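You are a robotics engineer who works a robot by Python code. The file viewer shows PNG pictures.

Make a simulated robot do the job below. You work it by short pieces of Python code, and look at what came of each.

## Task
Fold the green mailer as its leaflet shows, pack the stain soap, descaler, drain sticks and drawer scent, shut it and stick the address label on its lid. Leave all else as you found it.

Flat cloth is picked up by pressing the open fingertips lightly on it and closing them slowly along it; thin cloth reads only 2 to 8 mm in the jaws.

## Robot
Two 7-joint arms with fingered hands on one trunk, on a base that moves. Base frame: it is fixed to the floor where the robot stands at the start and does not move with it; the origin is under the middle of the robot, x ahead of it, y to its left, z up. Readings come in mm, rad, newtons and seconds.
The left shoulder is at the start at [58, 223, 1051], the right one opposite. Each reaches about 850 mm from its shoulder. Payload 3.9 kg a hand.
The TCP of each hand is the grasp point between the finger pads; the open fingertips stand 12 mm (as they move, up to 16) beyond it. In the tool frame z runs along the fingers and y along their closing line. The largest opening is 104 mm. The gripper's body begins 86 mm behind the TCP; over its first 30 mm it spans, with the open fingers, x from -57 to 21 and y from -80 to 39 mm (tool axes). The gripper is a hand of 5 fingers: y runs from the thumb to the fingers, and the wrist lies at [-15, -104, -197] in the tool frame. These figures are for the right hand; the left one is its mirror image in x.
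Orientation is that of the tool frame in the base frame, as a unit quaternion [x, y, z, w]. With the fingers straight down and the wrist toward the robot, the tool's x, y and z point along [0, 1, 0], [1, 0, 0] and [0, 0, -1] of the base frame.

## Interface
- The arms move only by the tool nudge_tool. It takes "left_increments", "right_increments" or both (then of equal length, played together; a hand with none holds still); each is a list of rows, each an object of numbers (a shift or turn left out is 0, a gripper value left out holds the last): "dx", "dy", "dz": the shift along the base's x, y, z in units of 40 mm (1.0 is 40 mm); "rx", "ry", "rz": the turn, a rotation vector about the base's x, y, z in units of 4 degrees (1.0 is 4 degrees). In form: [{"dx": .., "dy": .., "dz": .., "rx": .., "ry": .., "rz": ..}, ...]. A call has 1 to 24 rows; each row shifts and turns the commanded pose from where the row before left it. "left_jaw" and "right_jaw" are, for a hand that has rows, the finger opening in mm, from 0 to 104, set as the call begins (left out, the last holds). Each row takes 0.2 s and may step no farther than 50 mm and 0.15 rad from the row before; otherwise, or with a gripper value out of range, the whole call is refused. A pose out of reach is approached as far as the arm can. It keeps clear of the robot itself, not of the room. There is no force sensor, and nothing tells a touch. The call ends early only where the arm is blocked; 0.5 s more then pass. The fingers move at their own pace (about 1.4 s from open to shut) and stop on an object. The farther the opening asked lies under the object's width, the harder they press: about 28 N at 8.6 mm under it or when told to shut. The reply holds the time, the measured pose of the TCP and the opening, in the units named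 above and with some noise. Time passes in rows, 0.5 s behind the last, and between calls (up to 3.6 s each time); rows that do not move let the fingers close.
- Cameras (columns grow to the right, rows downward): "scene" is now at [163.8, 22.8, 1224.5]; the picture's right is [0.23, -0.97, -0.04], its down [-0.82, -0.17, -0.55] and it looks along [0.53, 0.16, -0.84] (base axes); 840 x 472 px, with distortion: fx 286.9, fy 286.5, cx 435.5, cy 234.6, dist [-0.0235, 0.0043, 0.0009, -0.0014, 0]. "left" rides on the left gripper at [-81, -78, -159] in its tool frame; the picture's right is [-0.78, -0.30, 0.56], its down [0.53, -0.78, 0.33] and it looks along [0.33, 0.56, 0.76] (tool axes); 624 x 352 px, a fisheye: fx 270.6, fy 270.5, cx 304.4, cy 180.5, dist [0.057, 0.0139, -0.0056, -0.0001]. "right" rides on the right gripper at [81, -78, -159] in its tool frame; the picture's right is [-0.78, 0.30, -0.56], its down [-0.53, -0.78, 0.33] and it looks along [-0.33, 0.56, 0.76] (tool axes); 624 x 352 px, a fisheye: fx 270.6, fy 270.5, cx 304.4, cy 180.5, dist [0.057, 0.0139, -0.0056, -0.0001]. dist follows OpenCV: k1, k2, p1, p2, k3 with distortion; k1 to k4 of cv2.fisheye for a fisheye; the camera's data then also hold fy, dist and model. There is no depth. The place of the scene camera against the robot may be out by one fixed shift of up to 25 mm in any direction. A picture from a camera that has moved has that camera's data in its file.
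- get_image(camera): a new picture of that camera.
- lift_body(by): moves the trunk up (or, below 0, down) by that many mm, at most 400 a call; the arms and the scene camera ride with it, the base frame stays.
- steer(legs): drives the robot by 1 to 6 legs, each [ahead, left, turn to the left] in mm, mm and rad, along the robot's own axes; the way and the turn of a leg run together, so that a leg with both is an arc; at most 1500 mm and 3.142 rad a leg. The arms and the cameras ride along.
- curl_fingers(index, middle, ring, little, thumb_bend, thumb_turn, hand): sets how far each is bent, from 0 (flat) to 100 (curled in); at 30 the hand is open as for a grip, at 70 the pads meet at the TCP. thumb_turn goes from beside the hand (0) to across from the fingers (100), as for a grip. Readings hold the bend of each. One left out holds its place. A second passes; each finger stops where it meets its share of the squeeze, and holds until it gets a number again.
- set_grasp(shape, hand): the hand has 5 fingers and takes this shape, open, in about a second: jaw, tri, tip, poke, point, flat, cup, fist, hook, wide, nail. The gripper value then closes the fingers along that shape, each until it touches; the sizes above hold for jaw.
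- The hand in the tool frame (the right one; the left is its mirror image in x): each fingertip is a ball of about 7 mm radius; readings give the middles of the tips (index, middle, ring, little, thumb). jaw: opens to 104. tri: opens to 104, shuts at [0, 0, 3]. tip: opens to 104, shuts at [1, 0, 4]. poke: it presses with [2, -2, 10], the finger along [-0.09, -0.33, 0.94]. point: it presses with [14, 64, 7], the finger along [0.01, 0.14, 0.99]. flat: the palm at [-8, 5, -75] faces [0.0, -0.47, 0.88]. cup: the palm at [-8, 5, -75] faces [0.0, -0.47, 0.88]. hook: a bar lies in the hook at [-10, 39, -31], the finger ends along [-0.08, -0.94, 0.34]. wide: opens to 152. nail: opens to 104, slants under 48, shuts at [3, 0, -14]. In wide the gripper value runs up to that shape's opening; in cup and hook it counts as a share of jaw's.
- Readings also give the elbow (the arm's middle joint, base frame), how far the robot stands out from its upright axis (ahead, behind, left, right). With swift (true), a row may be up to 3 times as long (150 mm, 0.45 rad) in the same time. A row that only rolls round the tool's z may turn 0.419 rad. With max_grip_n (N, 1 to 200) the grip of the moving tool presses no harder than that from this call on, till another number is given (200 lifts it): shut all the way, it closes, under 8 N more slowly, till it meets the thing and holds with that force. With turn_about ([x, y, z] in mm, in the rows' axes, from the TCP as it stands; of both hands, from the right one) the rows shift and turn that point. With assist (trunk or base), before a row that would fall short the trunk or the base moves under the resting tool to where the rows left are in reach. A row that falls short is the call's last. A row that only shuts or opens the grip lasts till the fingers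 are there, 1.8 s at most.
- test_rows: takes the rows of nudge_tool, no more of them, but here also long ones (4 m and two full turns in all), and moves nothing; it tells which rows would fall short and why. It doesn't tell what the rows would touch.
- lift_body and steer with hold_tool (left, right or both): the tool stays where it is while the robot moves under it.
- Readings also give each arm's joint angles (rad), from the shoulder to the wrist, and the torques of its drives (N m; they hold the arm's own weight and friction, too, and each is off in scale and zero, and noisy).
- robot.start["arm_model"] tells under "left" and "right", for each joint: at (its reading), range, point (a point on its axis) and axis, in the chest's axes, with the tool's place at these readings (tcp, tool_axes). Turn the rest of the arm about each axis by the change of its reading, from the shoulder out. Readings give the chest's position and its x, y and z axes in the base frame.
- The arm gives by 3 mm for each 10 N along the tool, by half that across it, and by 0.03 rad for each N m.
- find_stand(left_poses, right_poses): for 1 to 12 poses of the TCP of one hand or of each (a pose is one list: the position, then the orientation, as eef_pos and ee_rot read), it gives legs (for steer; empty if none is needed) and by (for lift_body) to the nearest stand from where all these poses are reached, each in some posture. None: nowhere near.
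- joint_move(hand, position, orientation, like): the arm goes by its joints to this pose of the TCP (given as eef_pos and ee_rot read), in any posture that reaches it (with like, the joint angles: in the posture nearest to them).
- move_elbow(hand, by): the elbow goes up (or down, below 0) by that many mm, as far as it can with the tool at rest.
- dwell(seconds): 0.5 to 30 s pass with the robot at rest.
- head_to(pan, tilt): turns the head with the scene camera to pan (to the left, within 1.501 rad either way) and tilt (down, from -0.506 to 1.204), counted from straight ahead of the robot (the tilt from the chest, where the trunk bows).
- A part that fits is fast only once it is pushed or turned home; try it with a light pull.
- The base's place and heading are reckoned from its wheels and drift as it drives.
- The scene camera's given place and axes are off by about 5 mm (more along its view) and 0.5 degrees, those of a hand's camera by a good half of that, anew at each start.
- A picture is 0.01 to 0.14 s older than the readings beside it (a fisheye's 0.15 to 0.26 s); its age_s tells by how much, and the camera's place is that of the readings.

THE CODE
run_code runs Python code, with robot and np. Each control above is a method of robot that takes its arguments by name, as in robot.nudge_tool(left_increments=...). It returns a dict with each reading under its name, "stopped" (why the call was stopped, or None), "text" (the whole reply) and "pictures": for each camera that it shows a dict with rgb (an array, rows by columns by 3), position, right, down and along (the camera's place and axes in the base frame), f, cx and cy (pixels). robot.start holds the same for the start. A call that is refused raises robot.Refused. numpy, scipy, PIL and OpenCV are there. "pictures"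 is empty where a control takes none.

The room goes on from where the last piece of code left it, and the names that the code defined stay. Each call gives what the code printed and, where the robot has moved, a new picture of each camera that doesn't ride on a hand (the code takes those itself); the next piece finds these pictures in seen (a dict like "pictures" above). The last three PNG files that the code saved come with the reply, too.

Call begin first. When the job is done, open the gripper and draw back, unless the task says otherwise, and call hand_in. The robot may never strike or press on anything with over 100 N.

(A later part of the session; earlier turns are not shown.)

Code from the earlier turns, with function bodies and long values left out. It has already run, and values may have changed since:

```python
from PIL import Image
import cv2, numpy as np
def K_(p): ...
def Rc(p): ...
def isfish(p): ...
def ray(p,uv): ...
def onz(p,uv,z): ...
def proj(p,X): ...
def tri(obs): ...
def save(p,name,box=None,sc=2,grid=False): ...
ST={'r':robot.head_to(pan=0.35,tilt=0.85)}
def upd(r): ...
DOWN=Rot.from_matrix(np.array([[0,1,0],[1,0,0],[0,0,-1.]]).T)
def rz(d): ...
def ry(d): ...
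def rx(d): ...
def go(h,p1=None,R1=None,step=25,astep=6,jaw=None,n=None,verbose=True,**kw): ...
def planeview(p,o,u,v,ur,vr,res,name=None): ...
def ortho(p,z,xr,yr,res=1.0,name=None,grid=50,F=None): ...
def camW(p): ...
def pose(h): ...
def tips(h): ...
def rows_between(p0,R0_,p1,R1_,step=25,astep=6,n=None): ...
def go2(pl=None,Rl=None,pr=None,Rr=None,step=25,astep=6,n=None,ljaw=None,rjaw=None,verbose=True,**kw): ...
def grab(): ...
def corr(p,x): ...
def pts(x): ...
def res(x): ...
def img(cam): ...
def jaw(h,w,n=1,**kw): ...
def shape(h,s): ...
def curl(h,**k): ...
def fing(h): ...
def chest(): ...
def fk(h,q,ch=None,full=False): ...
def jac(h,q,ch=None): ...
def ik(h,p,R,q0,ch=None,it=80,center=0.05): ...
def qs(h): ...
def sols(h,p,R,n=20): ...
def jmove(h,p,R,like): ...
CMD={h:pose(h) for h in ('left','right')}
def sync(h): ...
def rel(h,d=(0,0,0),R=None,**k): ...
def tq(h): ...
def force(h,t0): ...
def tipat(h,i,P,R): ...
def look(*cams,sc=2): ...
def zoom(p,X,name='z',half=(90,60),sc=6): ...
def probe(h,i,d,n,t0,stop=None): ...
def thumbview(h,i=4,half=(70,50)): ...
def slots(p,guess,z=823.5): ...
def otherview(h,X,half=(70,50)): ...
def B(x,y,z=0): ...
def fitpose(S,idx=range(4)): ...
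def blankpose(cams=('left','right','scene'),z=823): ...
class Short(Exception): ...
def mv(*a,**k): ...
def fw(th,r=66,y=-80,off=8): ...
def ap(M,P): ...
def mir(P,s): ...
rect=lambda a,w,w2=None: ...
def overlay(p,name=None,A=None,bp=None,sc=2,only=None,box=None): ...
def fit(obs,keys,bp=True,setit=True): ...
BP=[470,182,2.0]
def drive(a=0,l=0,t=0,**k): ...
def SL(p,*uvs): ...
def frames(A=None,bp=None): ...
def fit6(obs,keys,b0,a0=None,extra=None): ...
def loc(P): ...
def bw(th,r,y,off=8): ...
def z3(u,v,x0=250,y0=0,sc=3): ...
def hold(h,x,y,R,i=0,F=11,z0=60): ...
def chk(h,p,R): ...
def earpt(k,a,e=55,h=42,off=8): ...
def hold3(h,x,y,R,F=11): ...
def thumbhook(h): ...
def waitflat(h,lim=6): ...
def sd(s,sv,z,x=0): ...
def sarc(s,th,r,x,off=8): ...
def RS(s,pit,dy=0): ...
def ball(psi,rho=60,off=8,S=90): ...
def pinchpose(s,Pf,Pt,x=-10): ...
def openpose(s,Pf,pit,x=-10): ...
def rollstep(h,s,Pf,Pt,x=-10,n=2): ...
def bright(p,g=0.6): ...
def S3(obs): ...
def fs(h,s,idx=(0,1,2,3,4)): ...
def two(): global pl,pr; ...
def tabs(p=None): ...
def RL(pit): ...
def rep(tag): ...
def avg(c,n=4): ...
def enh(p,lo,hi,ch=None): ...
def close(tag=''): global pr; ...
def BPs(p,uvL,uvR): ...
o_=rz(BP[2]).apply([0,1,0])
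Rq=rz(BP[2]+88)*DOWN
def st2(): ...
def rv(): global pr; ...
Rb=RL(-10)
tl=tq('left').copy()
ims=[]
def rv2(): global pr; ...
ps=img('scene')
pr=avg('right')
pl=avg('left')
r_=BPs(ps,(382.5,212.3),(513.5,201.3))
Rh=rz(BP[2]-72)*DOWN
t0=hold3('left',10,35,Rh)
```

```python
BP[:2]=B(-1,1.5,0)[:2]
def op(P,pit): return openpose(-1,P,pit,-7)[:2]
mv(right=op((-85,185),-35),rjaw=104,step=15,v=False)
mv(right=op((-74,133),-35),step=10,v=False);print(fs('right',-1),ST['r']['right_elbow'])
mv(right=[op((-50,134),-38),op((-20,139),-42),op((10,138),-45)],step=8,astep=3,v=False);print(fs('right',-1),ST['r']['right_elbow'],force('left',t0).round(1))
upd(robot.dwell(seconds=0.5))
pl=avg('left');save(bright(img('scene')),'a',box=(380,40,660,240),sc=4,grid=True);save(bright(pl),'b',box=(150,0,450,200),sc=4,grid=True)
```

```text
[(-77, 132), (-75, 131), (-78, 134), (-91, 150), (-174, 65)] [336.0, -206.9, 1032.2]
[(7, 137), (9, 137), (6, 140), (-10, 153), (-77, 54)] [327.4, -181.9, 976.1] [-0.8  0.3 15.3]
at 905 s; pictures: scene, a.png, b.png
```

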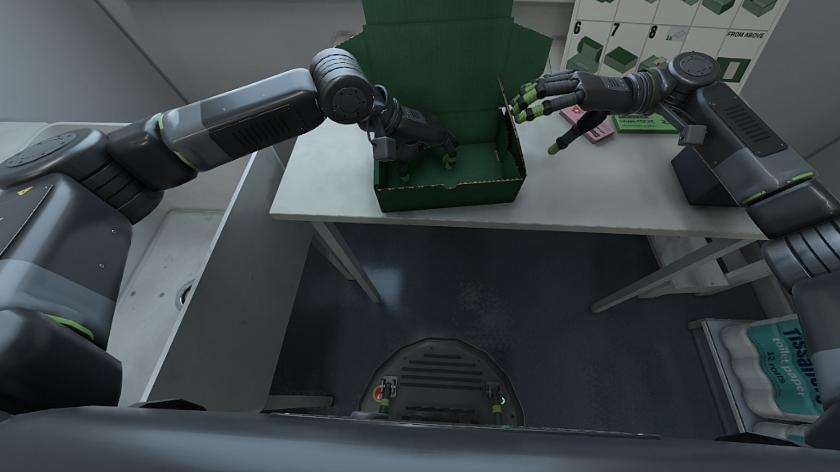

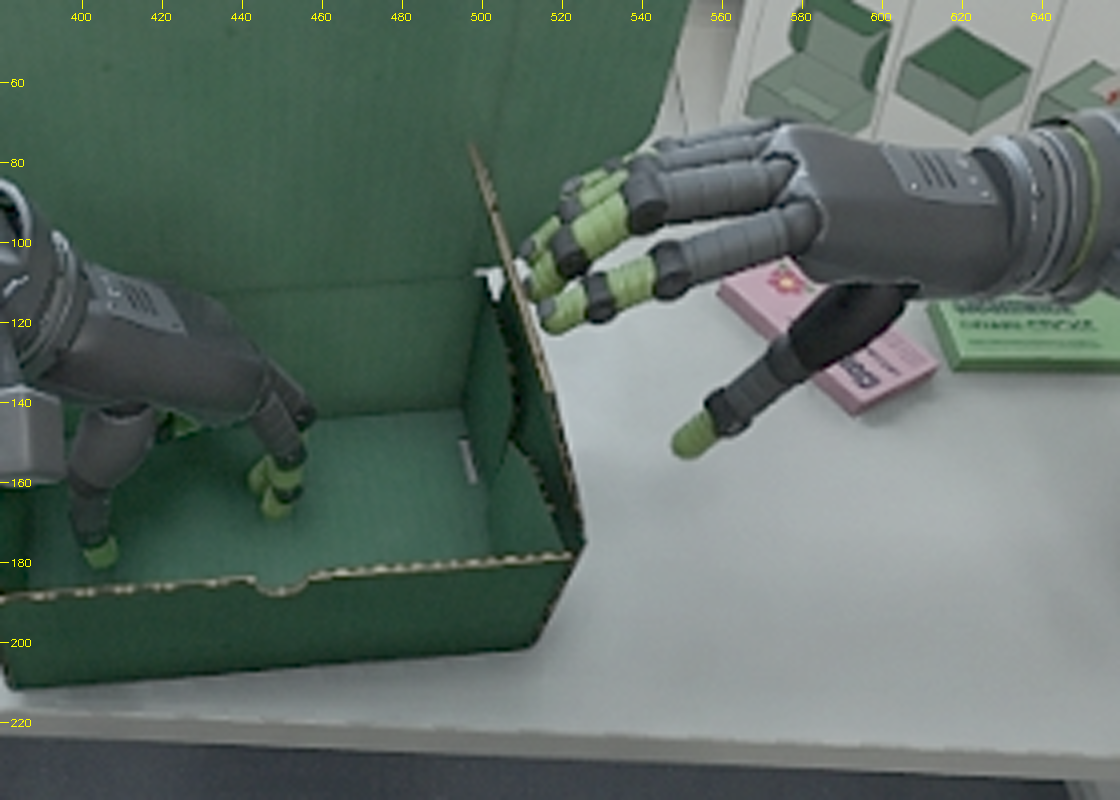

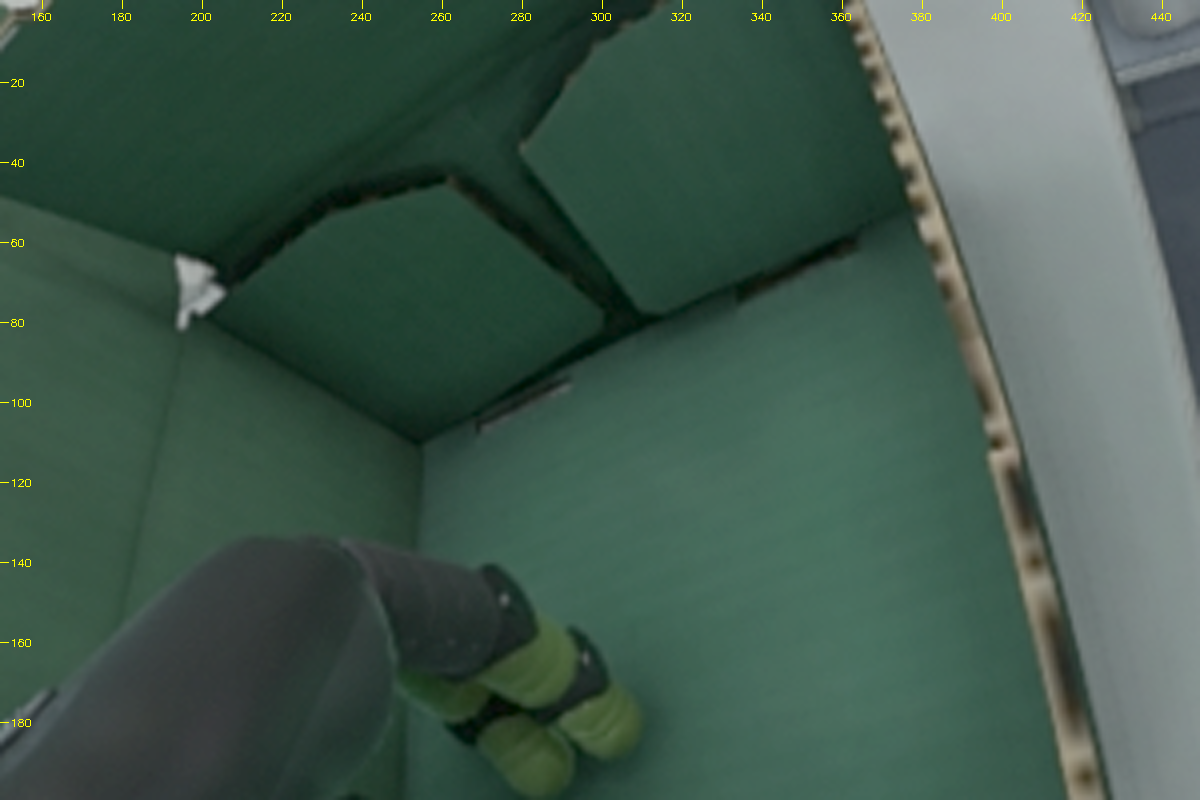

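```python
mv(right=[op(ball(50),-45),op(ball(62),-45)],step=8,astep=3,v=False);print(fs('right',-1,(0,1,4)))
for psi,Pt in ((68,(-26,42)),(74,(-19,45)),(80,(-14,48)),(88,(-11,50)),(100,(-10,50)),(112,(-10,48)),(122,(-10,46)),(131,(-10,43))):
    print(psi,rollstep('right',-1,ball(psi),Pt,-7),ST['r']['right_grip_width'],(CMD['right'][0]-pose('right')[0]).round(1))
upd(robot.dwell(seconds=0.5))
pl=avg('left');pr=avg('right');save(bright(img('scene')),'a',box=(380,60,620,240),sc=4,grid=True);save(bright(pl),'b',box=(150,0,450,200),sc=4,grid=True);save(bright(pr),'c',box=(170,100,400,300),sc=5,grid=True)
```

```text
[(51, 121), (54, 120), (-33, 37)]
68 (96, -41, [(57, 114), (-26, 44)]) 97.4 [ 0.7  1.3 -0. ]
74 (87, -39, [(60, 109), (-22, 44)]) 91.3 [-0.3  0.9 -0.4]
80 (80, -35, [(52, 94), (-4, 55)]) 65.1 [-1.6  4.6  1.8]
88 (74, -30, [(67, 93), (-12, 48)]) 74.9 [0.5 0.6 0.6]
100 (68, -22, [(67, 79), (-13, 48)]) 69.0 [-0.1  0.3  0.9]
112 (63, -14, [(65, 66), (-11, 47)]) 62.0 [-0.4  0.2 -0.1]
122 (58, -9, [(61, 56), (-12, 46)]) 58.5 [-1.4  1.5  0.6]
131 (53, -4, [(58, 45), (-10, 41)]) 53.2 [0.2 0.  1.5]
at 914 s; pictures: scene, a.png, b.png, c.png
```

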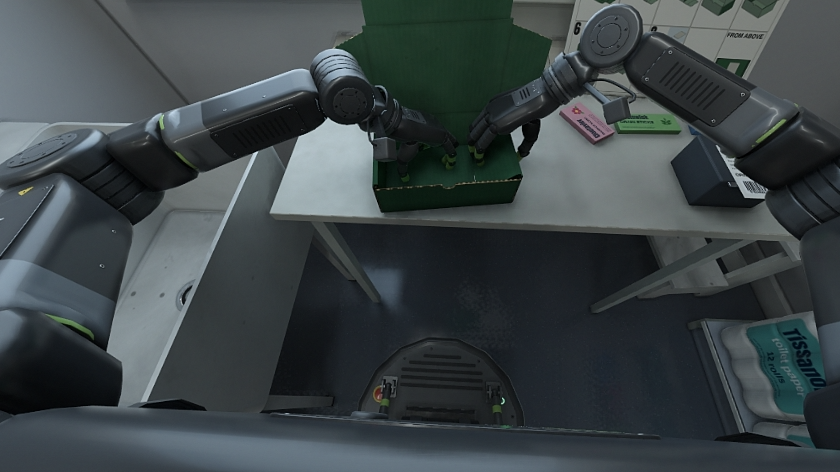

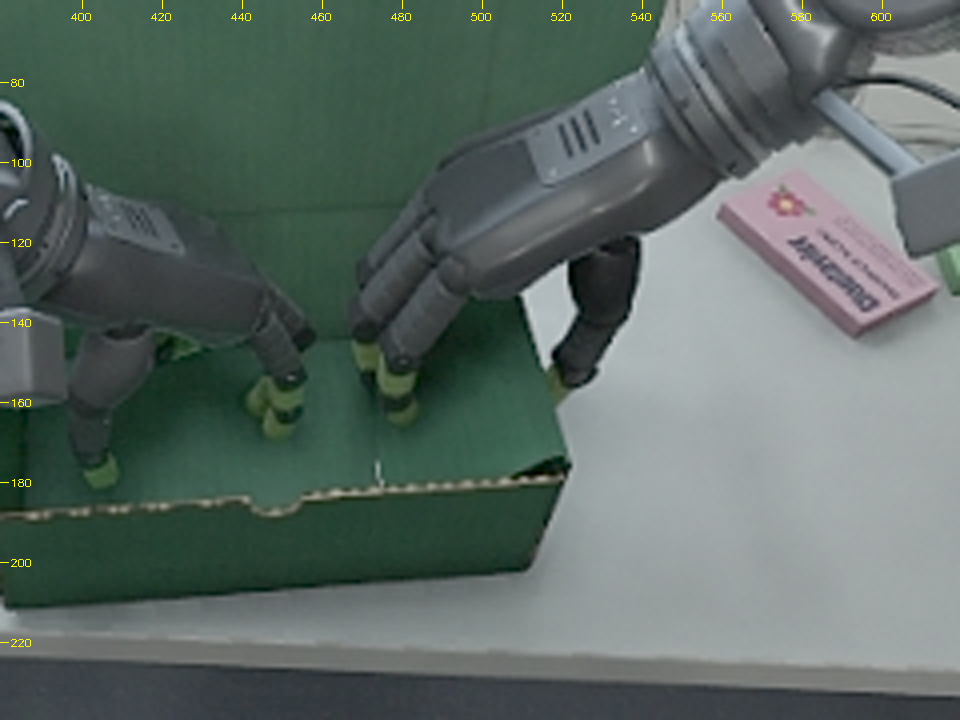

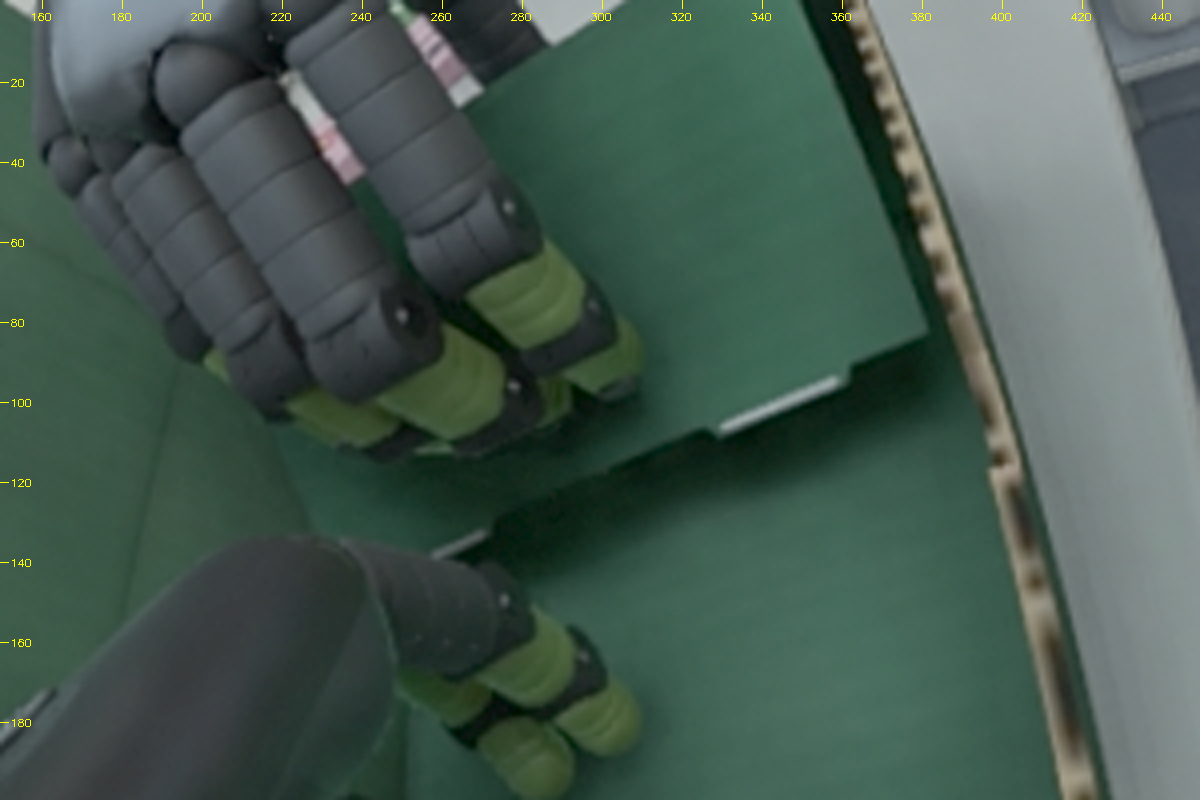

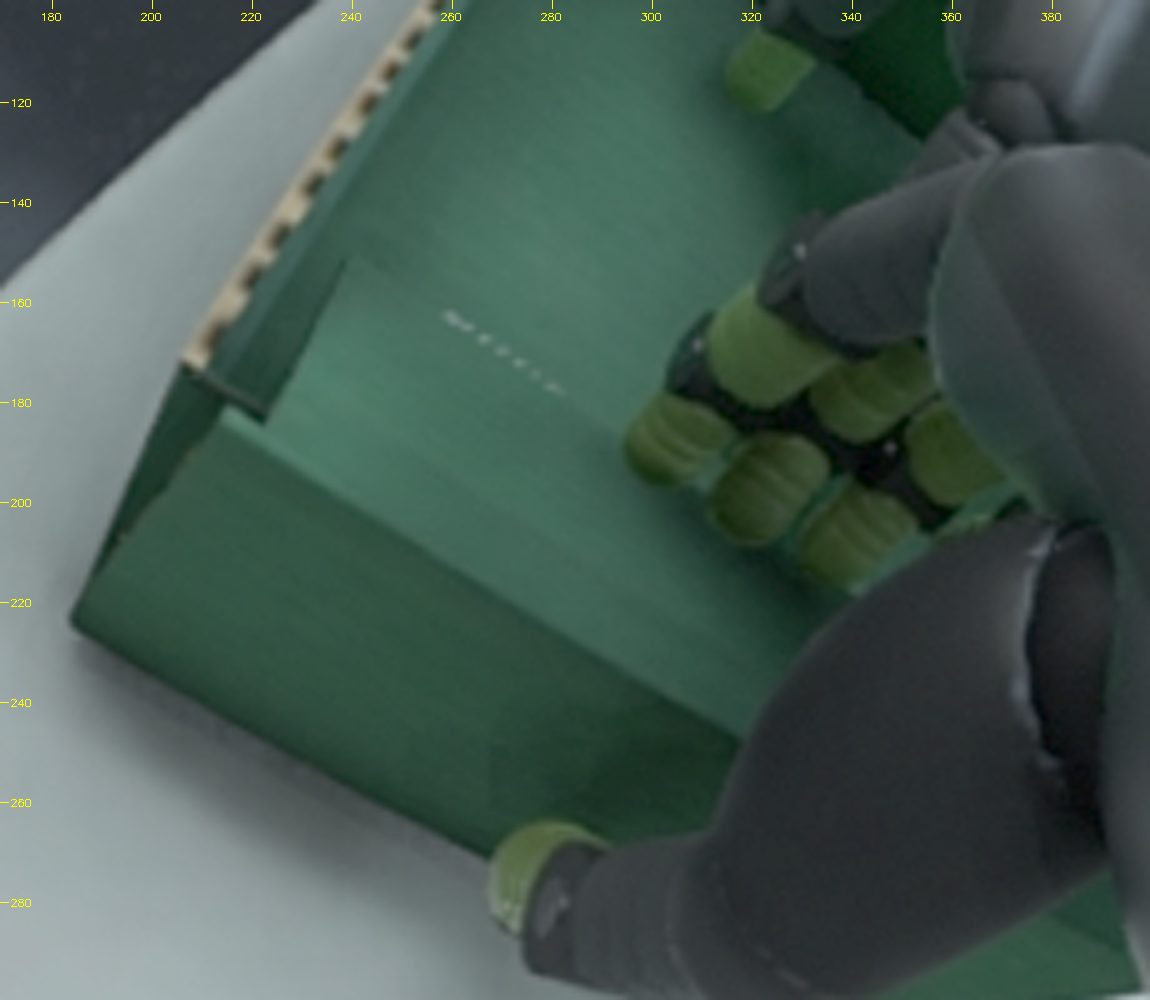

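```python
tr=tq('right').copy();ims=[]
def lv():
    global pl,pr
    pl=avg('left',2);pr=avg('right',2)
    ims.append(np.hstack([cv2.resize(bright(pl,0.55)['rgb'][20:140,240:400],None,fx=3,fy=3,interpolation=cv2.INTER_CUBIC),cv2.resize(bright(pr)['rgb'][120:240,170:330],None,fx=3,fy=3,interpolation=cv2.INTER_CUBIC)]))
def rs(Pf,Pt,x=-5):
    o=rollstep('right',-1,Pf,Pt,x);jaw('right',o[0],2);e=CMD['right'][0]-pose('right')[0]
    print(o[:2],fs('right',-1,(0,1,2,4)),ST['r']['right_grip_width'],e.round(1),force('right',tr).round(1));return ST['r']['right_grip_width']-o[0],e[2]
for Pf,Pt in (((55,36),(-10,39)),((51,28),(-10,34)),((46,22),(-10,28)),((40,19),(-10,24))):
    lag,ez=rs(Pf,Pt);lv()
    if lag>4 or ez<-3: break
Image.fromarray(np.vstack(ims)).save('a.png')
```

```text
(51, 3) [(55, 35), (55, 34), (56, 39), (-11, 38)] 51.6 [1.  0.2 0.5] [-0.2 -0.1 -0.9]
(47, 6) [(50, 26), (51, 27), (50, 30), (-12, 34)] 48.0 [-0.3  0.8  0.6] [-0.5 -0.3 -1. ]
(42, 6) [(47, 21), (47, 20), (47, 23), (-11, 27)] 43.5 [-0.4 -0.2  1.1] [-0.2  0.4 -2. ]
(36, 6) [(40, 18), (40, 17), (41, 21), (-13, 23)] 36.6 [0.  0.5 0.7] [-0.3  0.2 -2. ]
at 919 s; pictures: scene, a.png
```

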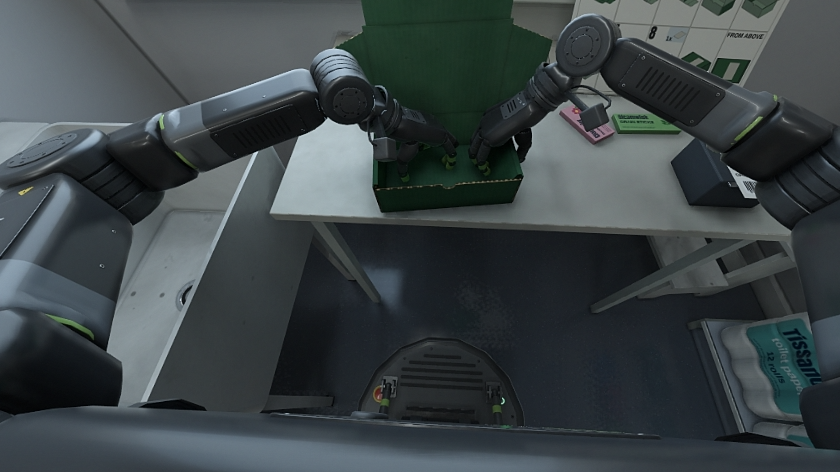

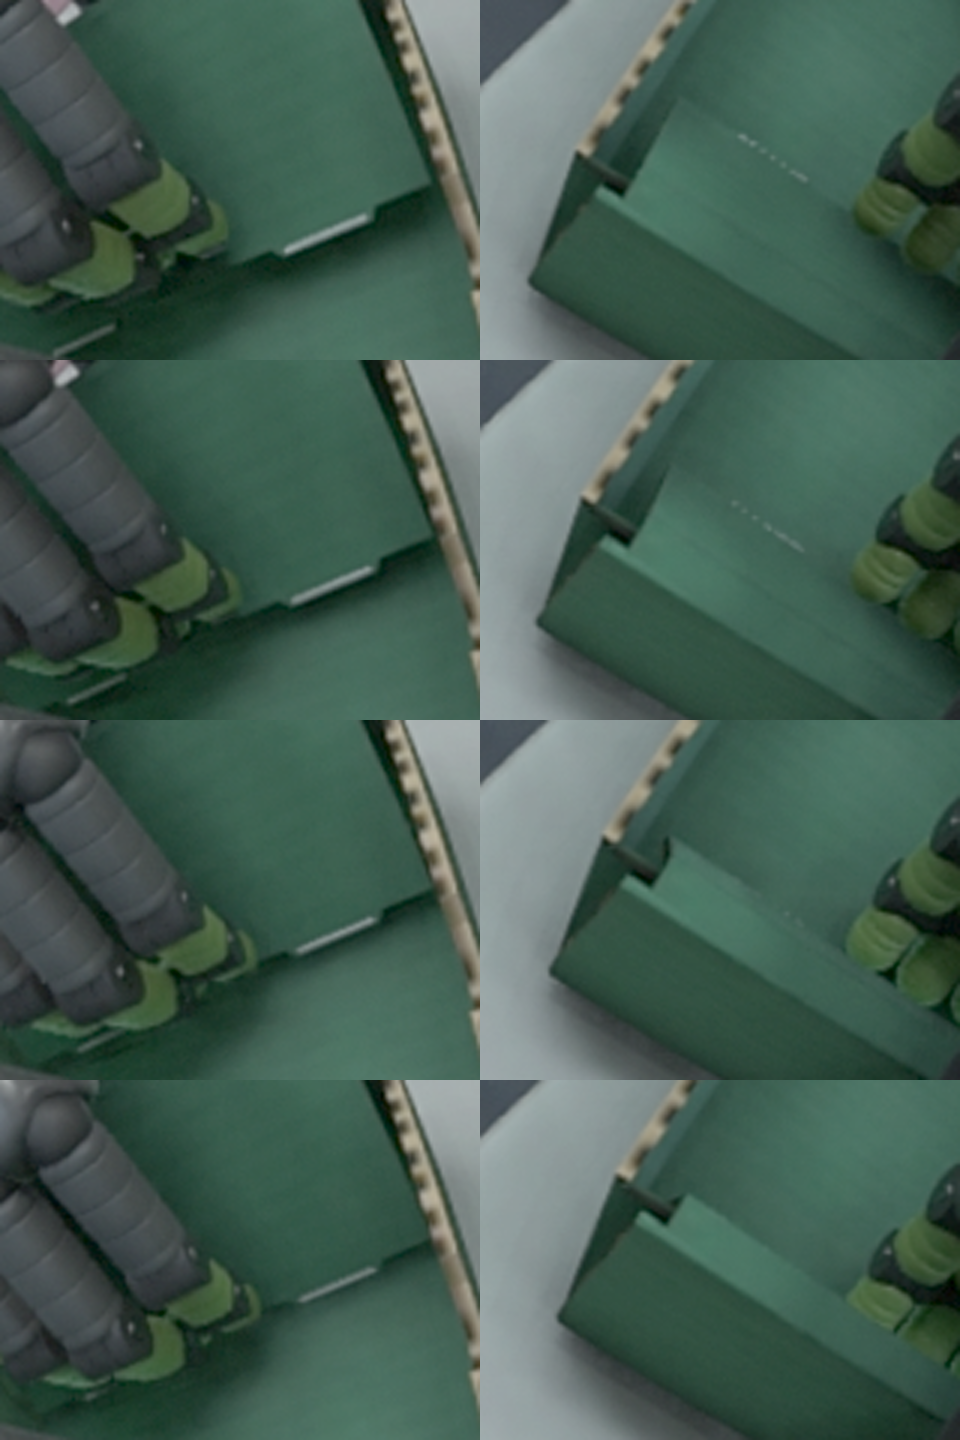

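```python
ims=[]
for Pf,Pt in (((33,16),(-9,20)),((27,15),(-9,18)),((20,15),(-9,17)),((15,15),(-9,17))):
    lag,ez=rs(Pf,Pt);jaw('right',max(0,ST['r']['right_grip_width']-lag),2);lv();print('   w',ST['r']['right_grip_width'],force('left',t0).round(1))
Image.fromarray(np.vstack(ims)).save('a.png')
pl=avg('left',8);save(enh(pl,0,80),'b',box=(310,40,390,100),sc=14,grid=10)
```

```text
(28, 5) [(33, 14), (32, 14), (33, 18), (-7, 19)] 25.6 [-0.2 -0.3  0.8] [-0.5  1.  -1.9]
   w 28.9 [ 0.1  0.8 15.1]
(22, 5) [(28, 13), (28, 13), (27, 17), (-5, 18)] 23.0 [ 0.  -0.1  1. ] [-0.4  1.7  0. ]
   w 22.2 [ 0.3  0.6 15.2]
(15, 4) [(17, 13), (18, 14), (19, 16), (-6, 17)] 12.1 [2.1 1.  1.4] [ 0.  -0.8 -1.8]
   w 13.9 [-0.   1.3 15.3]
(10, 5) [(17, 14), (16, 13), (16, 16), (-5, 17)] 11.4 [ 0.3 -0.4  1.4] [-0.4  2.5 -2.9]
   w 11.3 [ 0.1  1.  15.3]
at 929 s; pictures: scene, a.png, b.png
```

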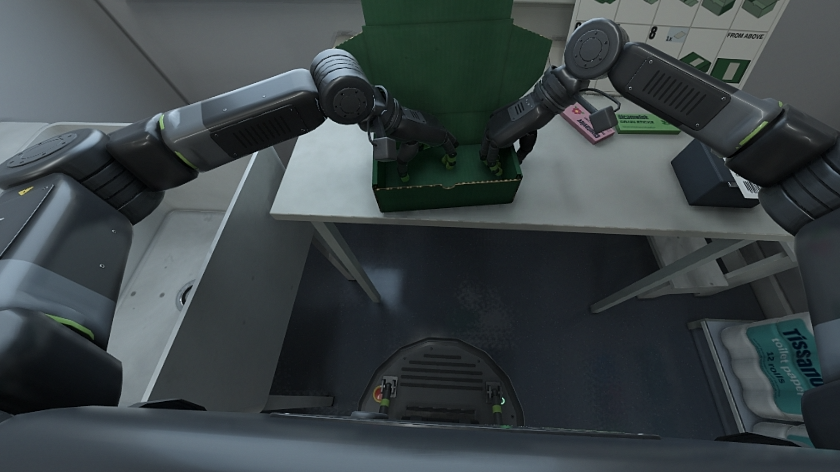

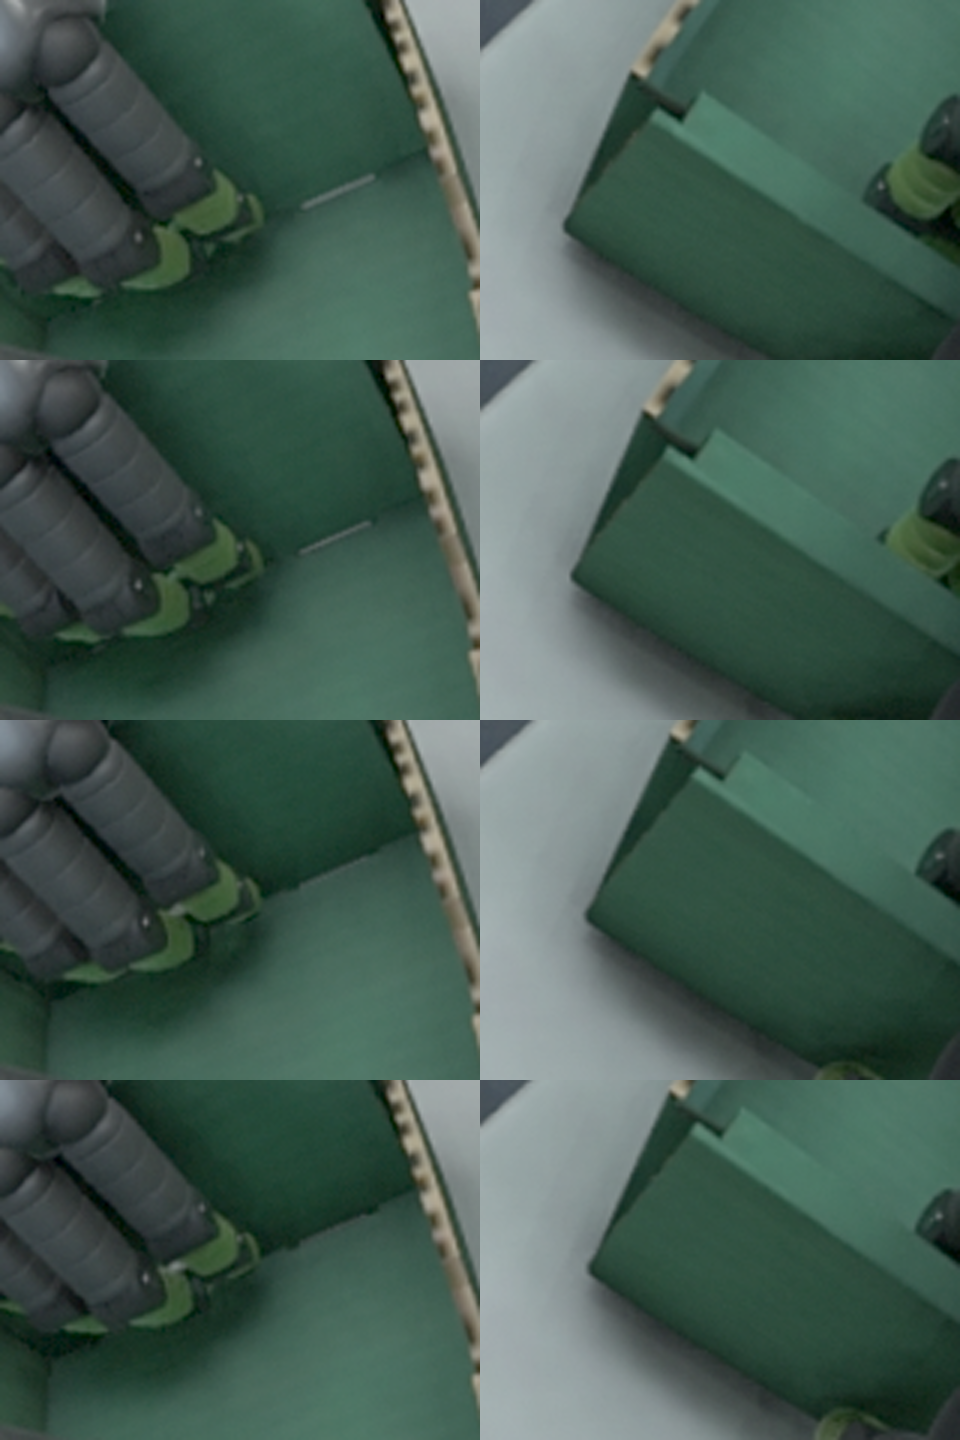

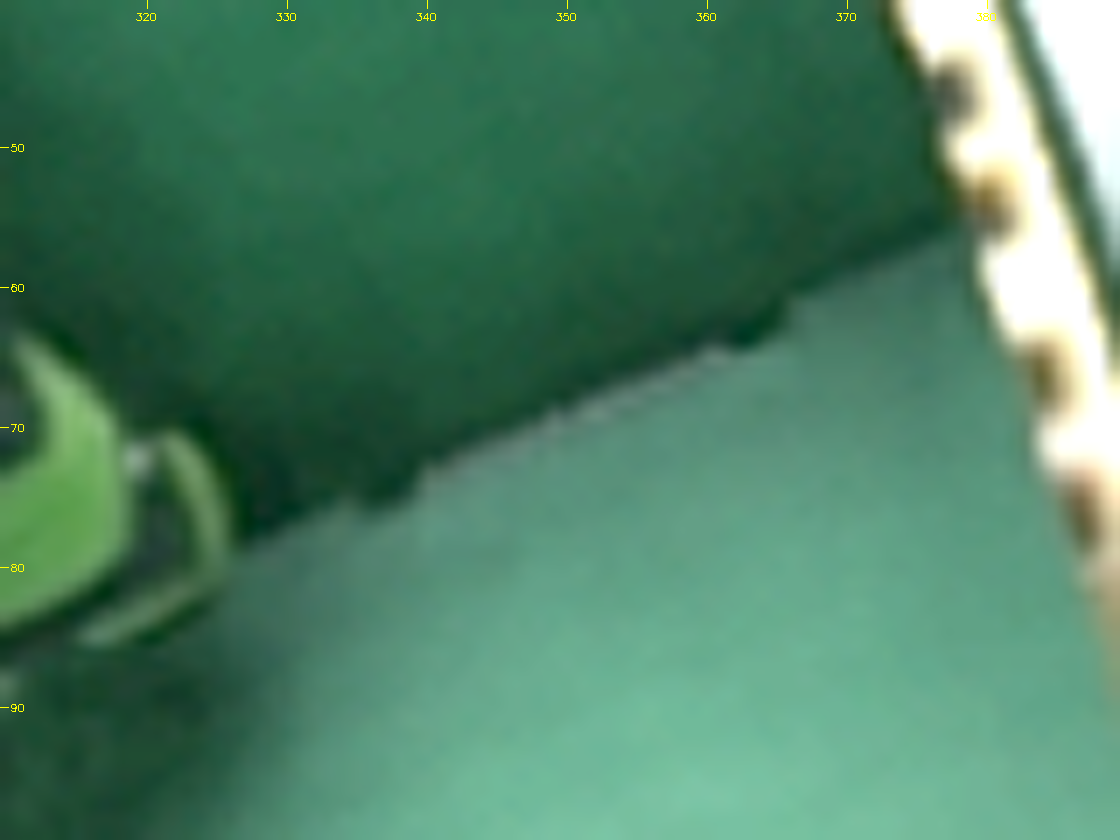

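```python
ims=[]
def lv2():
    global pl
    pl=avg('left',4);ims.append(cv2.resize(enh(pl,0,80)[40:100,310:390],None,fx=7,fy=7,interpolation=cv2.INTER_CUBIC))
for w in (7,16,24,36):
    jaw('right',w,4);lv2();print(w,ST['r']['right_grip_width'],fs('right',-1,(0,1,2,4)))
Image.fromarray(np.vstack([np.hstack(ims[:2]),np.hstack(ims[2:])])).save('a.png')
```

```text
7 9.9 [(15, 14), (15, 12), (15, 17), (-3, 16)]
16 16.1 [(18, 12), (17, 12), (16, 15), (-8, 16)]
24 24.0 [(20, 12), (20, 12), (21, 16), (-18, 17)]
36 35.0 [(26, 11), (28, 12), (26, 16), (-25, 17)]
at 934 s; pictures: scene, a.png
```

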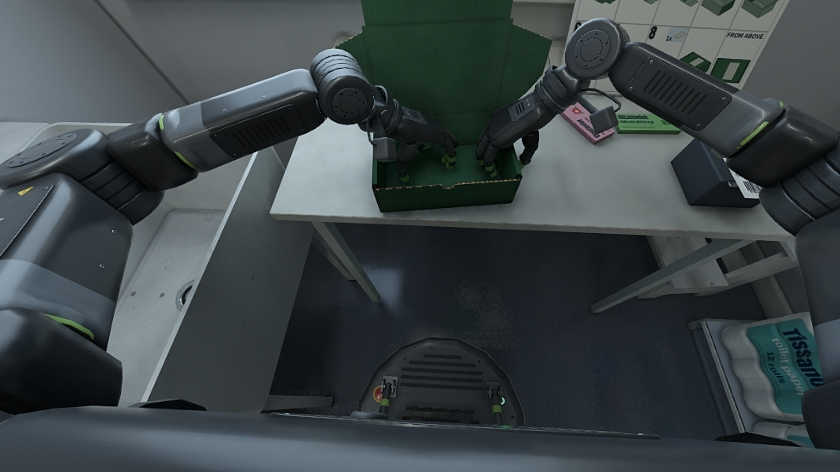

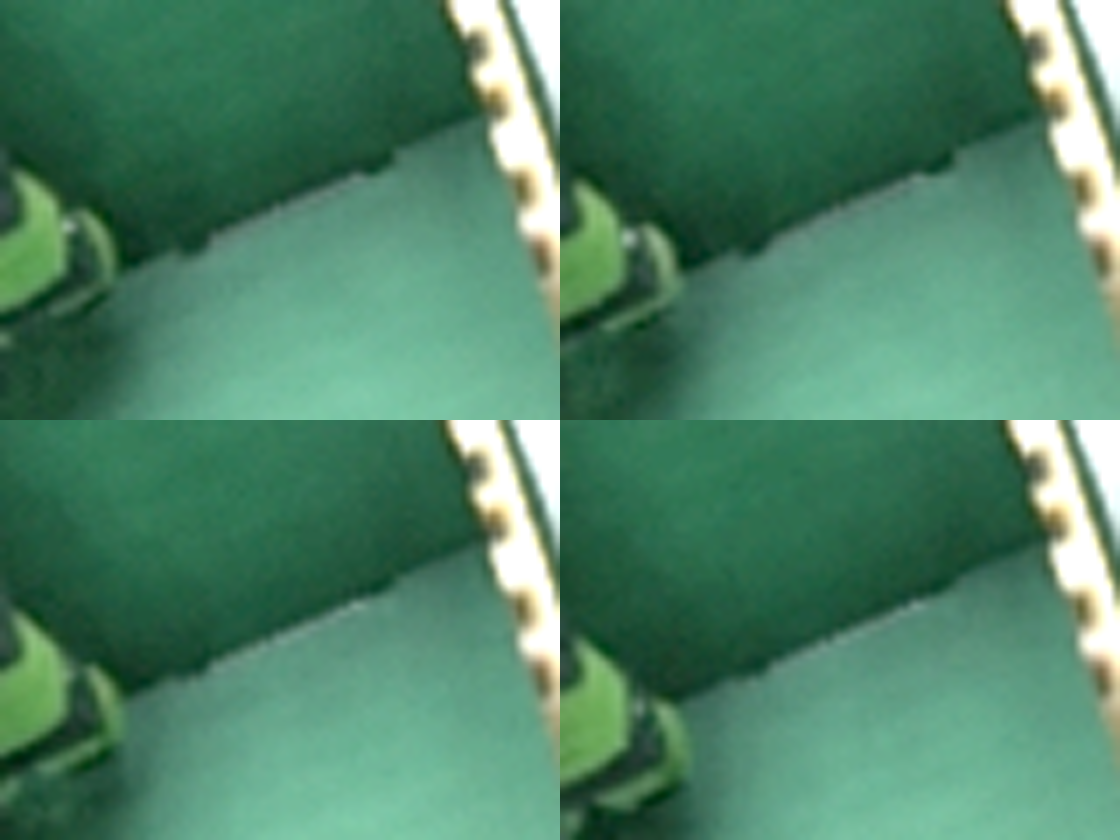

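```python
jaw('right',50,3)
mv(right=(CMD['right'][0]+[0,0,105],CMD['right'][1]),step=12,v=False)
jaw('right',0,6)
Rb2=rz(BP[2]+90)*ry(-8)*DOWN
mv(right=tipat('right',1,B(8,-116,108),Rb2),step=12,v=False);upd(robot.dwell(seconds=0.5))
print(loc(tips('right')).round(1))
ps=img('scene');pr=avg('right');pl=avg('left')
save(bright(ps),'a',box=(430,90,570,220),sc=7,grid=True);save(bright(pr),'b',box=(170,130,370,300),sc=5,grid=True);save(bright(pl),'c',box=(170,0,400,130),sc=5,grid=True)
```

```text
[[  -9.3 -118.5  105.2]
 [   8.7 -117.6  106.9]
 [  23.7 -117.9  109.8]
 [  39.4 -118.1  121.7]
 [  -1.  -119.7  109.7]]
at 942 s; pictures: scene, a.png, b.png, c.png
```

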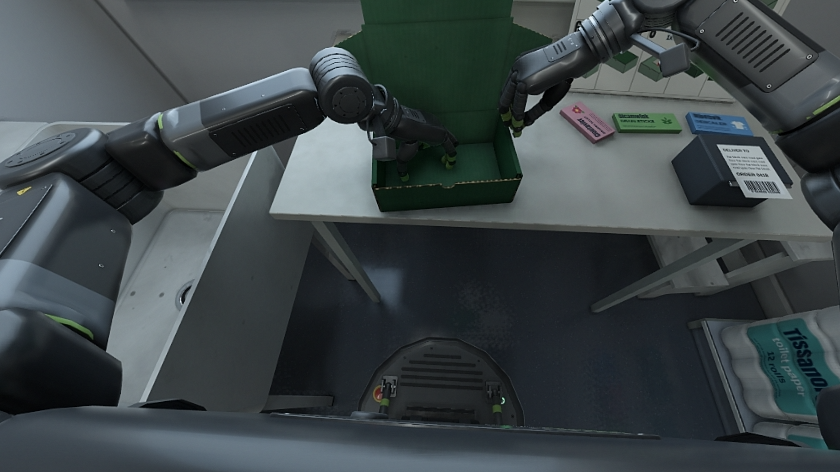

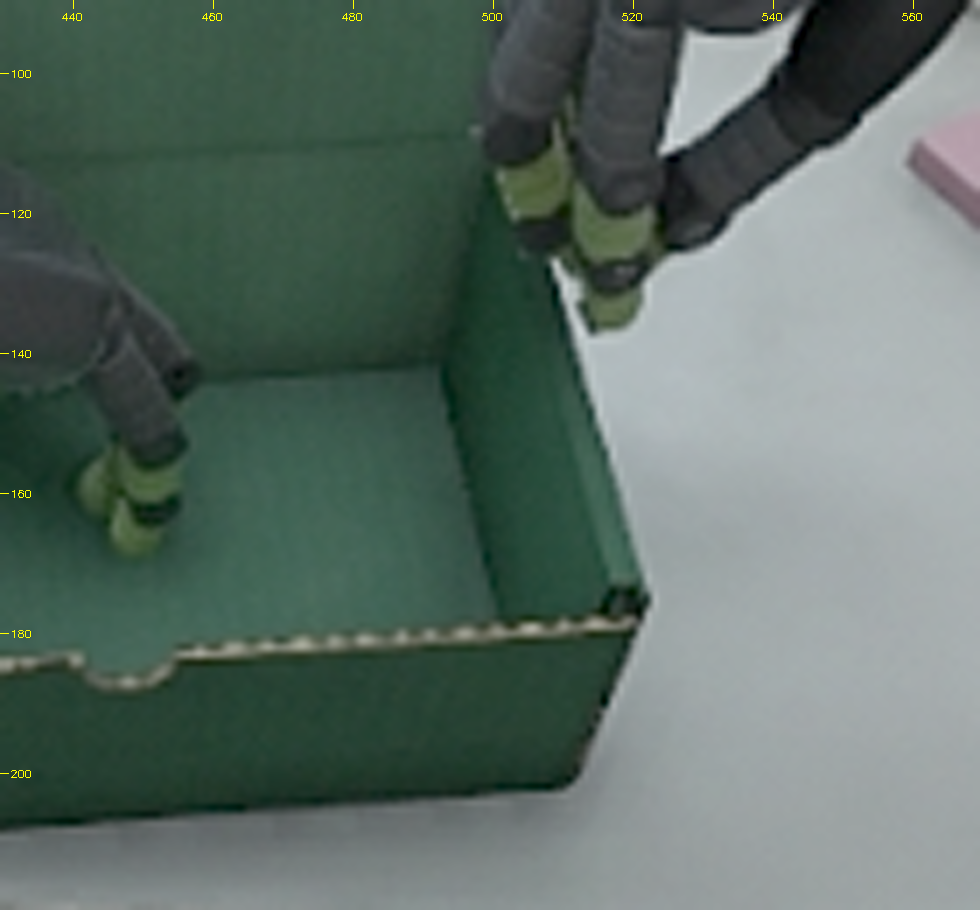

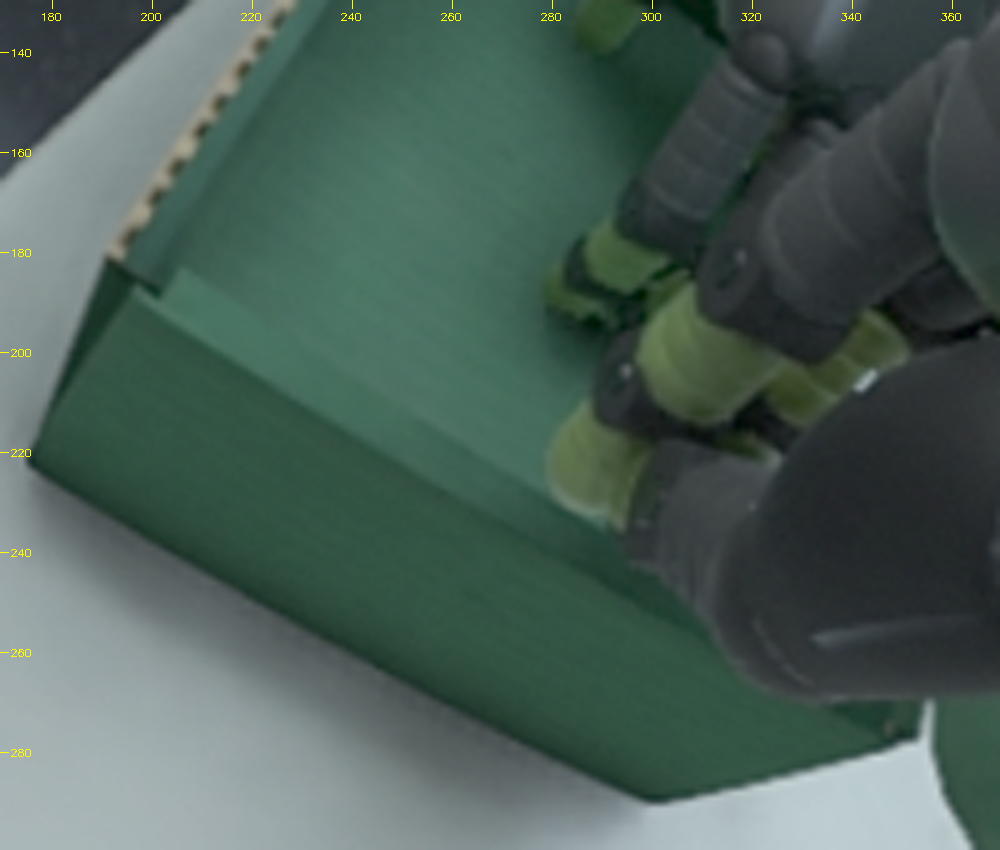

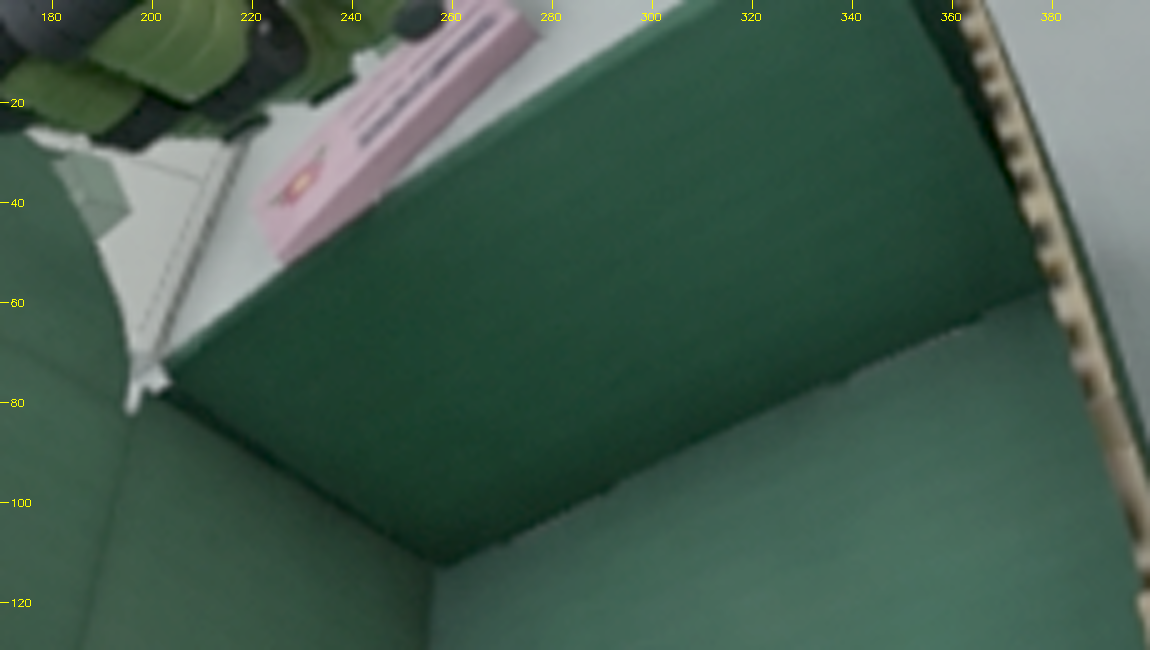

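```python
Pi=loc(tri([(pr,(206,183)),(ps,(517,173))])[0]);Po=loc(tri([(pr,(196,187)),(ps,(522.5,175.5))])[0]);print(Pi,Po)
yi=loc(onz(pr,(279,227),822+78))[0];print(yi,loc(onz(pr,(206,183),822+78)),loc(onz(pr,(175.5,222),822)),loc(onz(pr,(300,290),822)))
yt=yi[1]-1.5
mv(right=(CMD['right'][0]+o_*(yt-(-118))+[0,0,-13],Rb2),step=6,v=False);upd(robot.dwell(seconds=0.5));tr=tq('right').copy()
ims=[];lv2()
for k in range(14):
    rel('right',(0,0,-2.5),v=False);f=force('right',tr)
    print(loc(tips('right'))[[0,1,4]][:,1:].round(1).tolist(),f.round(1))
    if f[2]>28 or loc(tips('right'))[1][2]<79: break
lv2()
mv(right=(CMD['right'][0]+[0,0,35],Rb2),step=5,v=False);upd(robot.dwell(seconds=1.5));lv2()
Image.fromarray(np.hstack(ims)).save('a.png')
```

```text
[ -72.108 -111.387   76.841] [ -77.306 -119.13    76.469]
[  -3.809 -110.876   78.   ] [[ -71.681 -111.642   78.   ]] [[ -74.629 -119.102    0.   ]] [[  78.779 -120.763    0.   ]]
[[-112.2, 88.9], [-111.3, 90.6], [-113.4, 93.4]] [-0.1 -0.2  0.3]
[[-113.9, 87.5], [-113.0, 89.2], [-115.2, 92.0]] [-0.2 -1.   0.9]
[[-112.3, 86.4], [-111.5, 88.1], [-113.6, 91.0]] [-0.5 -0.5  3.9]
[[-112.1, 86.1], [-111.2, 87.8], [-113.3, 90.7]] [-1.3 -0.9  7.1]
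[[-112.3, 86.2], [-110.4, 89.3], [-113.6, 90.9]] [-1.8 -1.  11.9]
[[-111.9, 85.7], [-110.0, 88.8], [-113.1, 90.4]] [-1.2  0.4 13.6]
[[-111.6, 84.4], [-109.7, 87.5], [-112.9, 89.1]] [-1.7 -0.4 16.2]
[[-111.2, 84.1], [-109.3, 87.2], [-110.6, 88.2]] [-1.8 -0.9 19.7]
[[-111.0, 84.0], [-109.1, 87.1], [-110.4, 88.1]] [-2.  -1.4 22.9]
[[-110.9, 83.8], [-109.0, 87.0], [-110.3, 88.0]] [-2.4 -2.2 26.4]
[[-111.0, 83.6], [-109.1, 86.8], [-110.7, 89.2]] [-3.7 -3.  31. ]
at 952 s; pictures: scene, a.png
```

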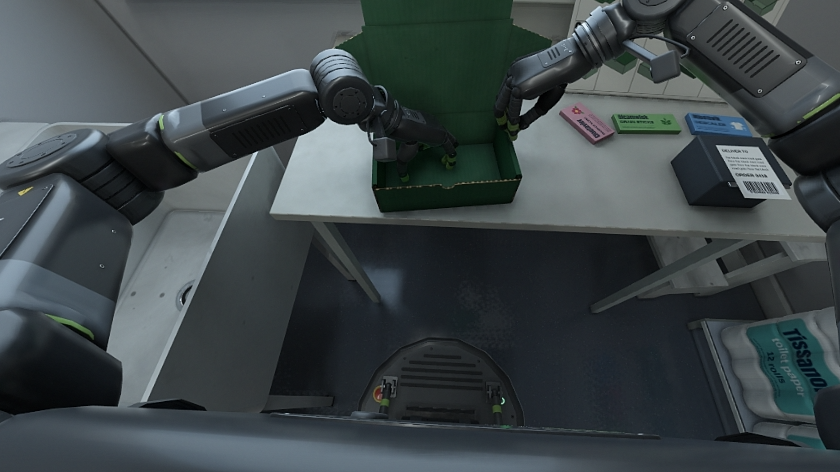

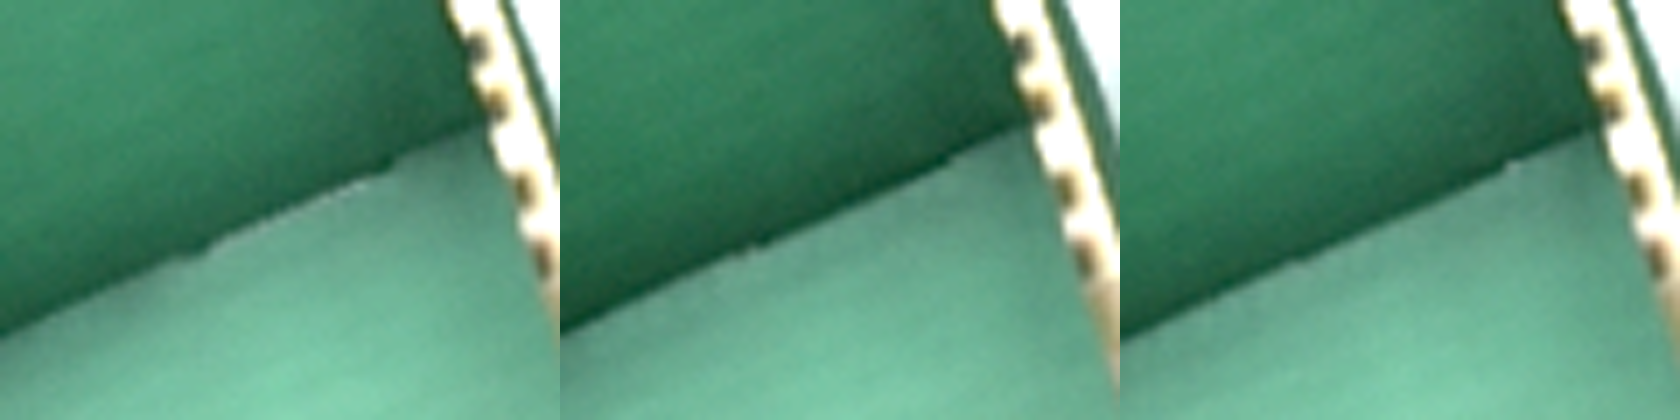

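```python
mv(left=(CMD['left'][0]+[0,0,150],CMD['left'][1]),step=14,v=False)
mv(left=(B(-20,130,190),rz(-45)*DOWN),right=(np.array([500,-110,1000.]),rz(45)*DOWN),step=20,v=False);jaw('right',80,2);upd(robot.dwell(seconds=0.5))
ps=avg('scene',3);pr=avg('right');pl=avg('left')
save(bright(ps),'a',box=(330,0,800,240),sc=3,grid=True);save(bright(pr),'b',sc=2,grid=40);save(bright(pl),'c',sc=2,grid=40)
```

```text
at 960 s; pictures: scene, a.png, b.png, c.png
```

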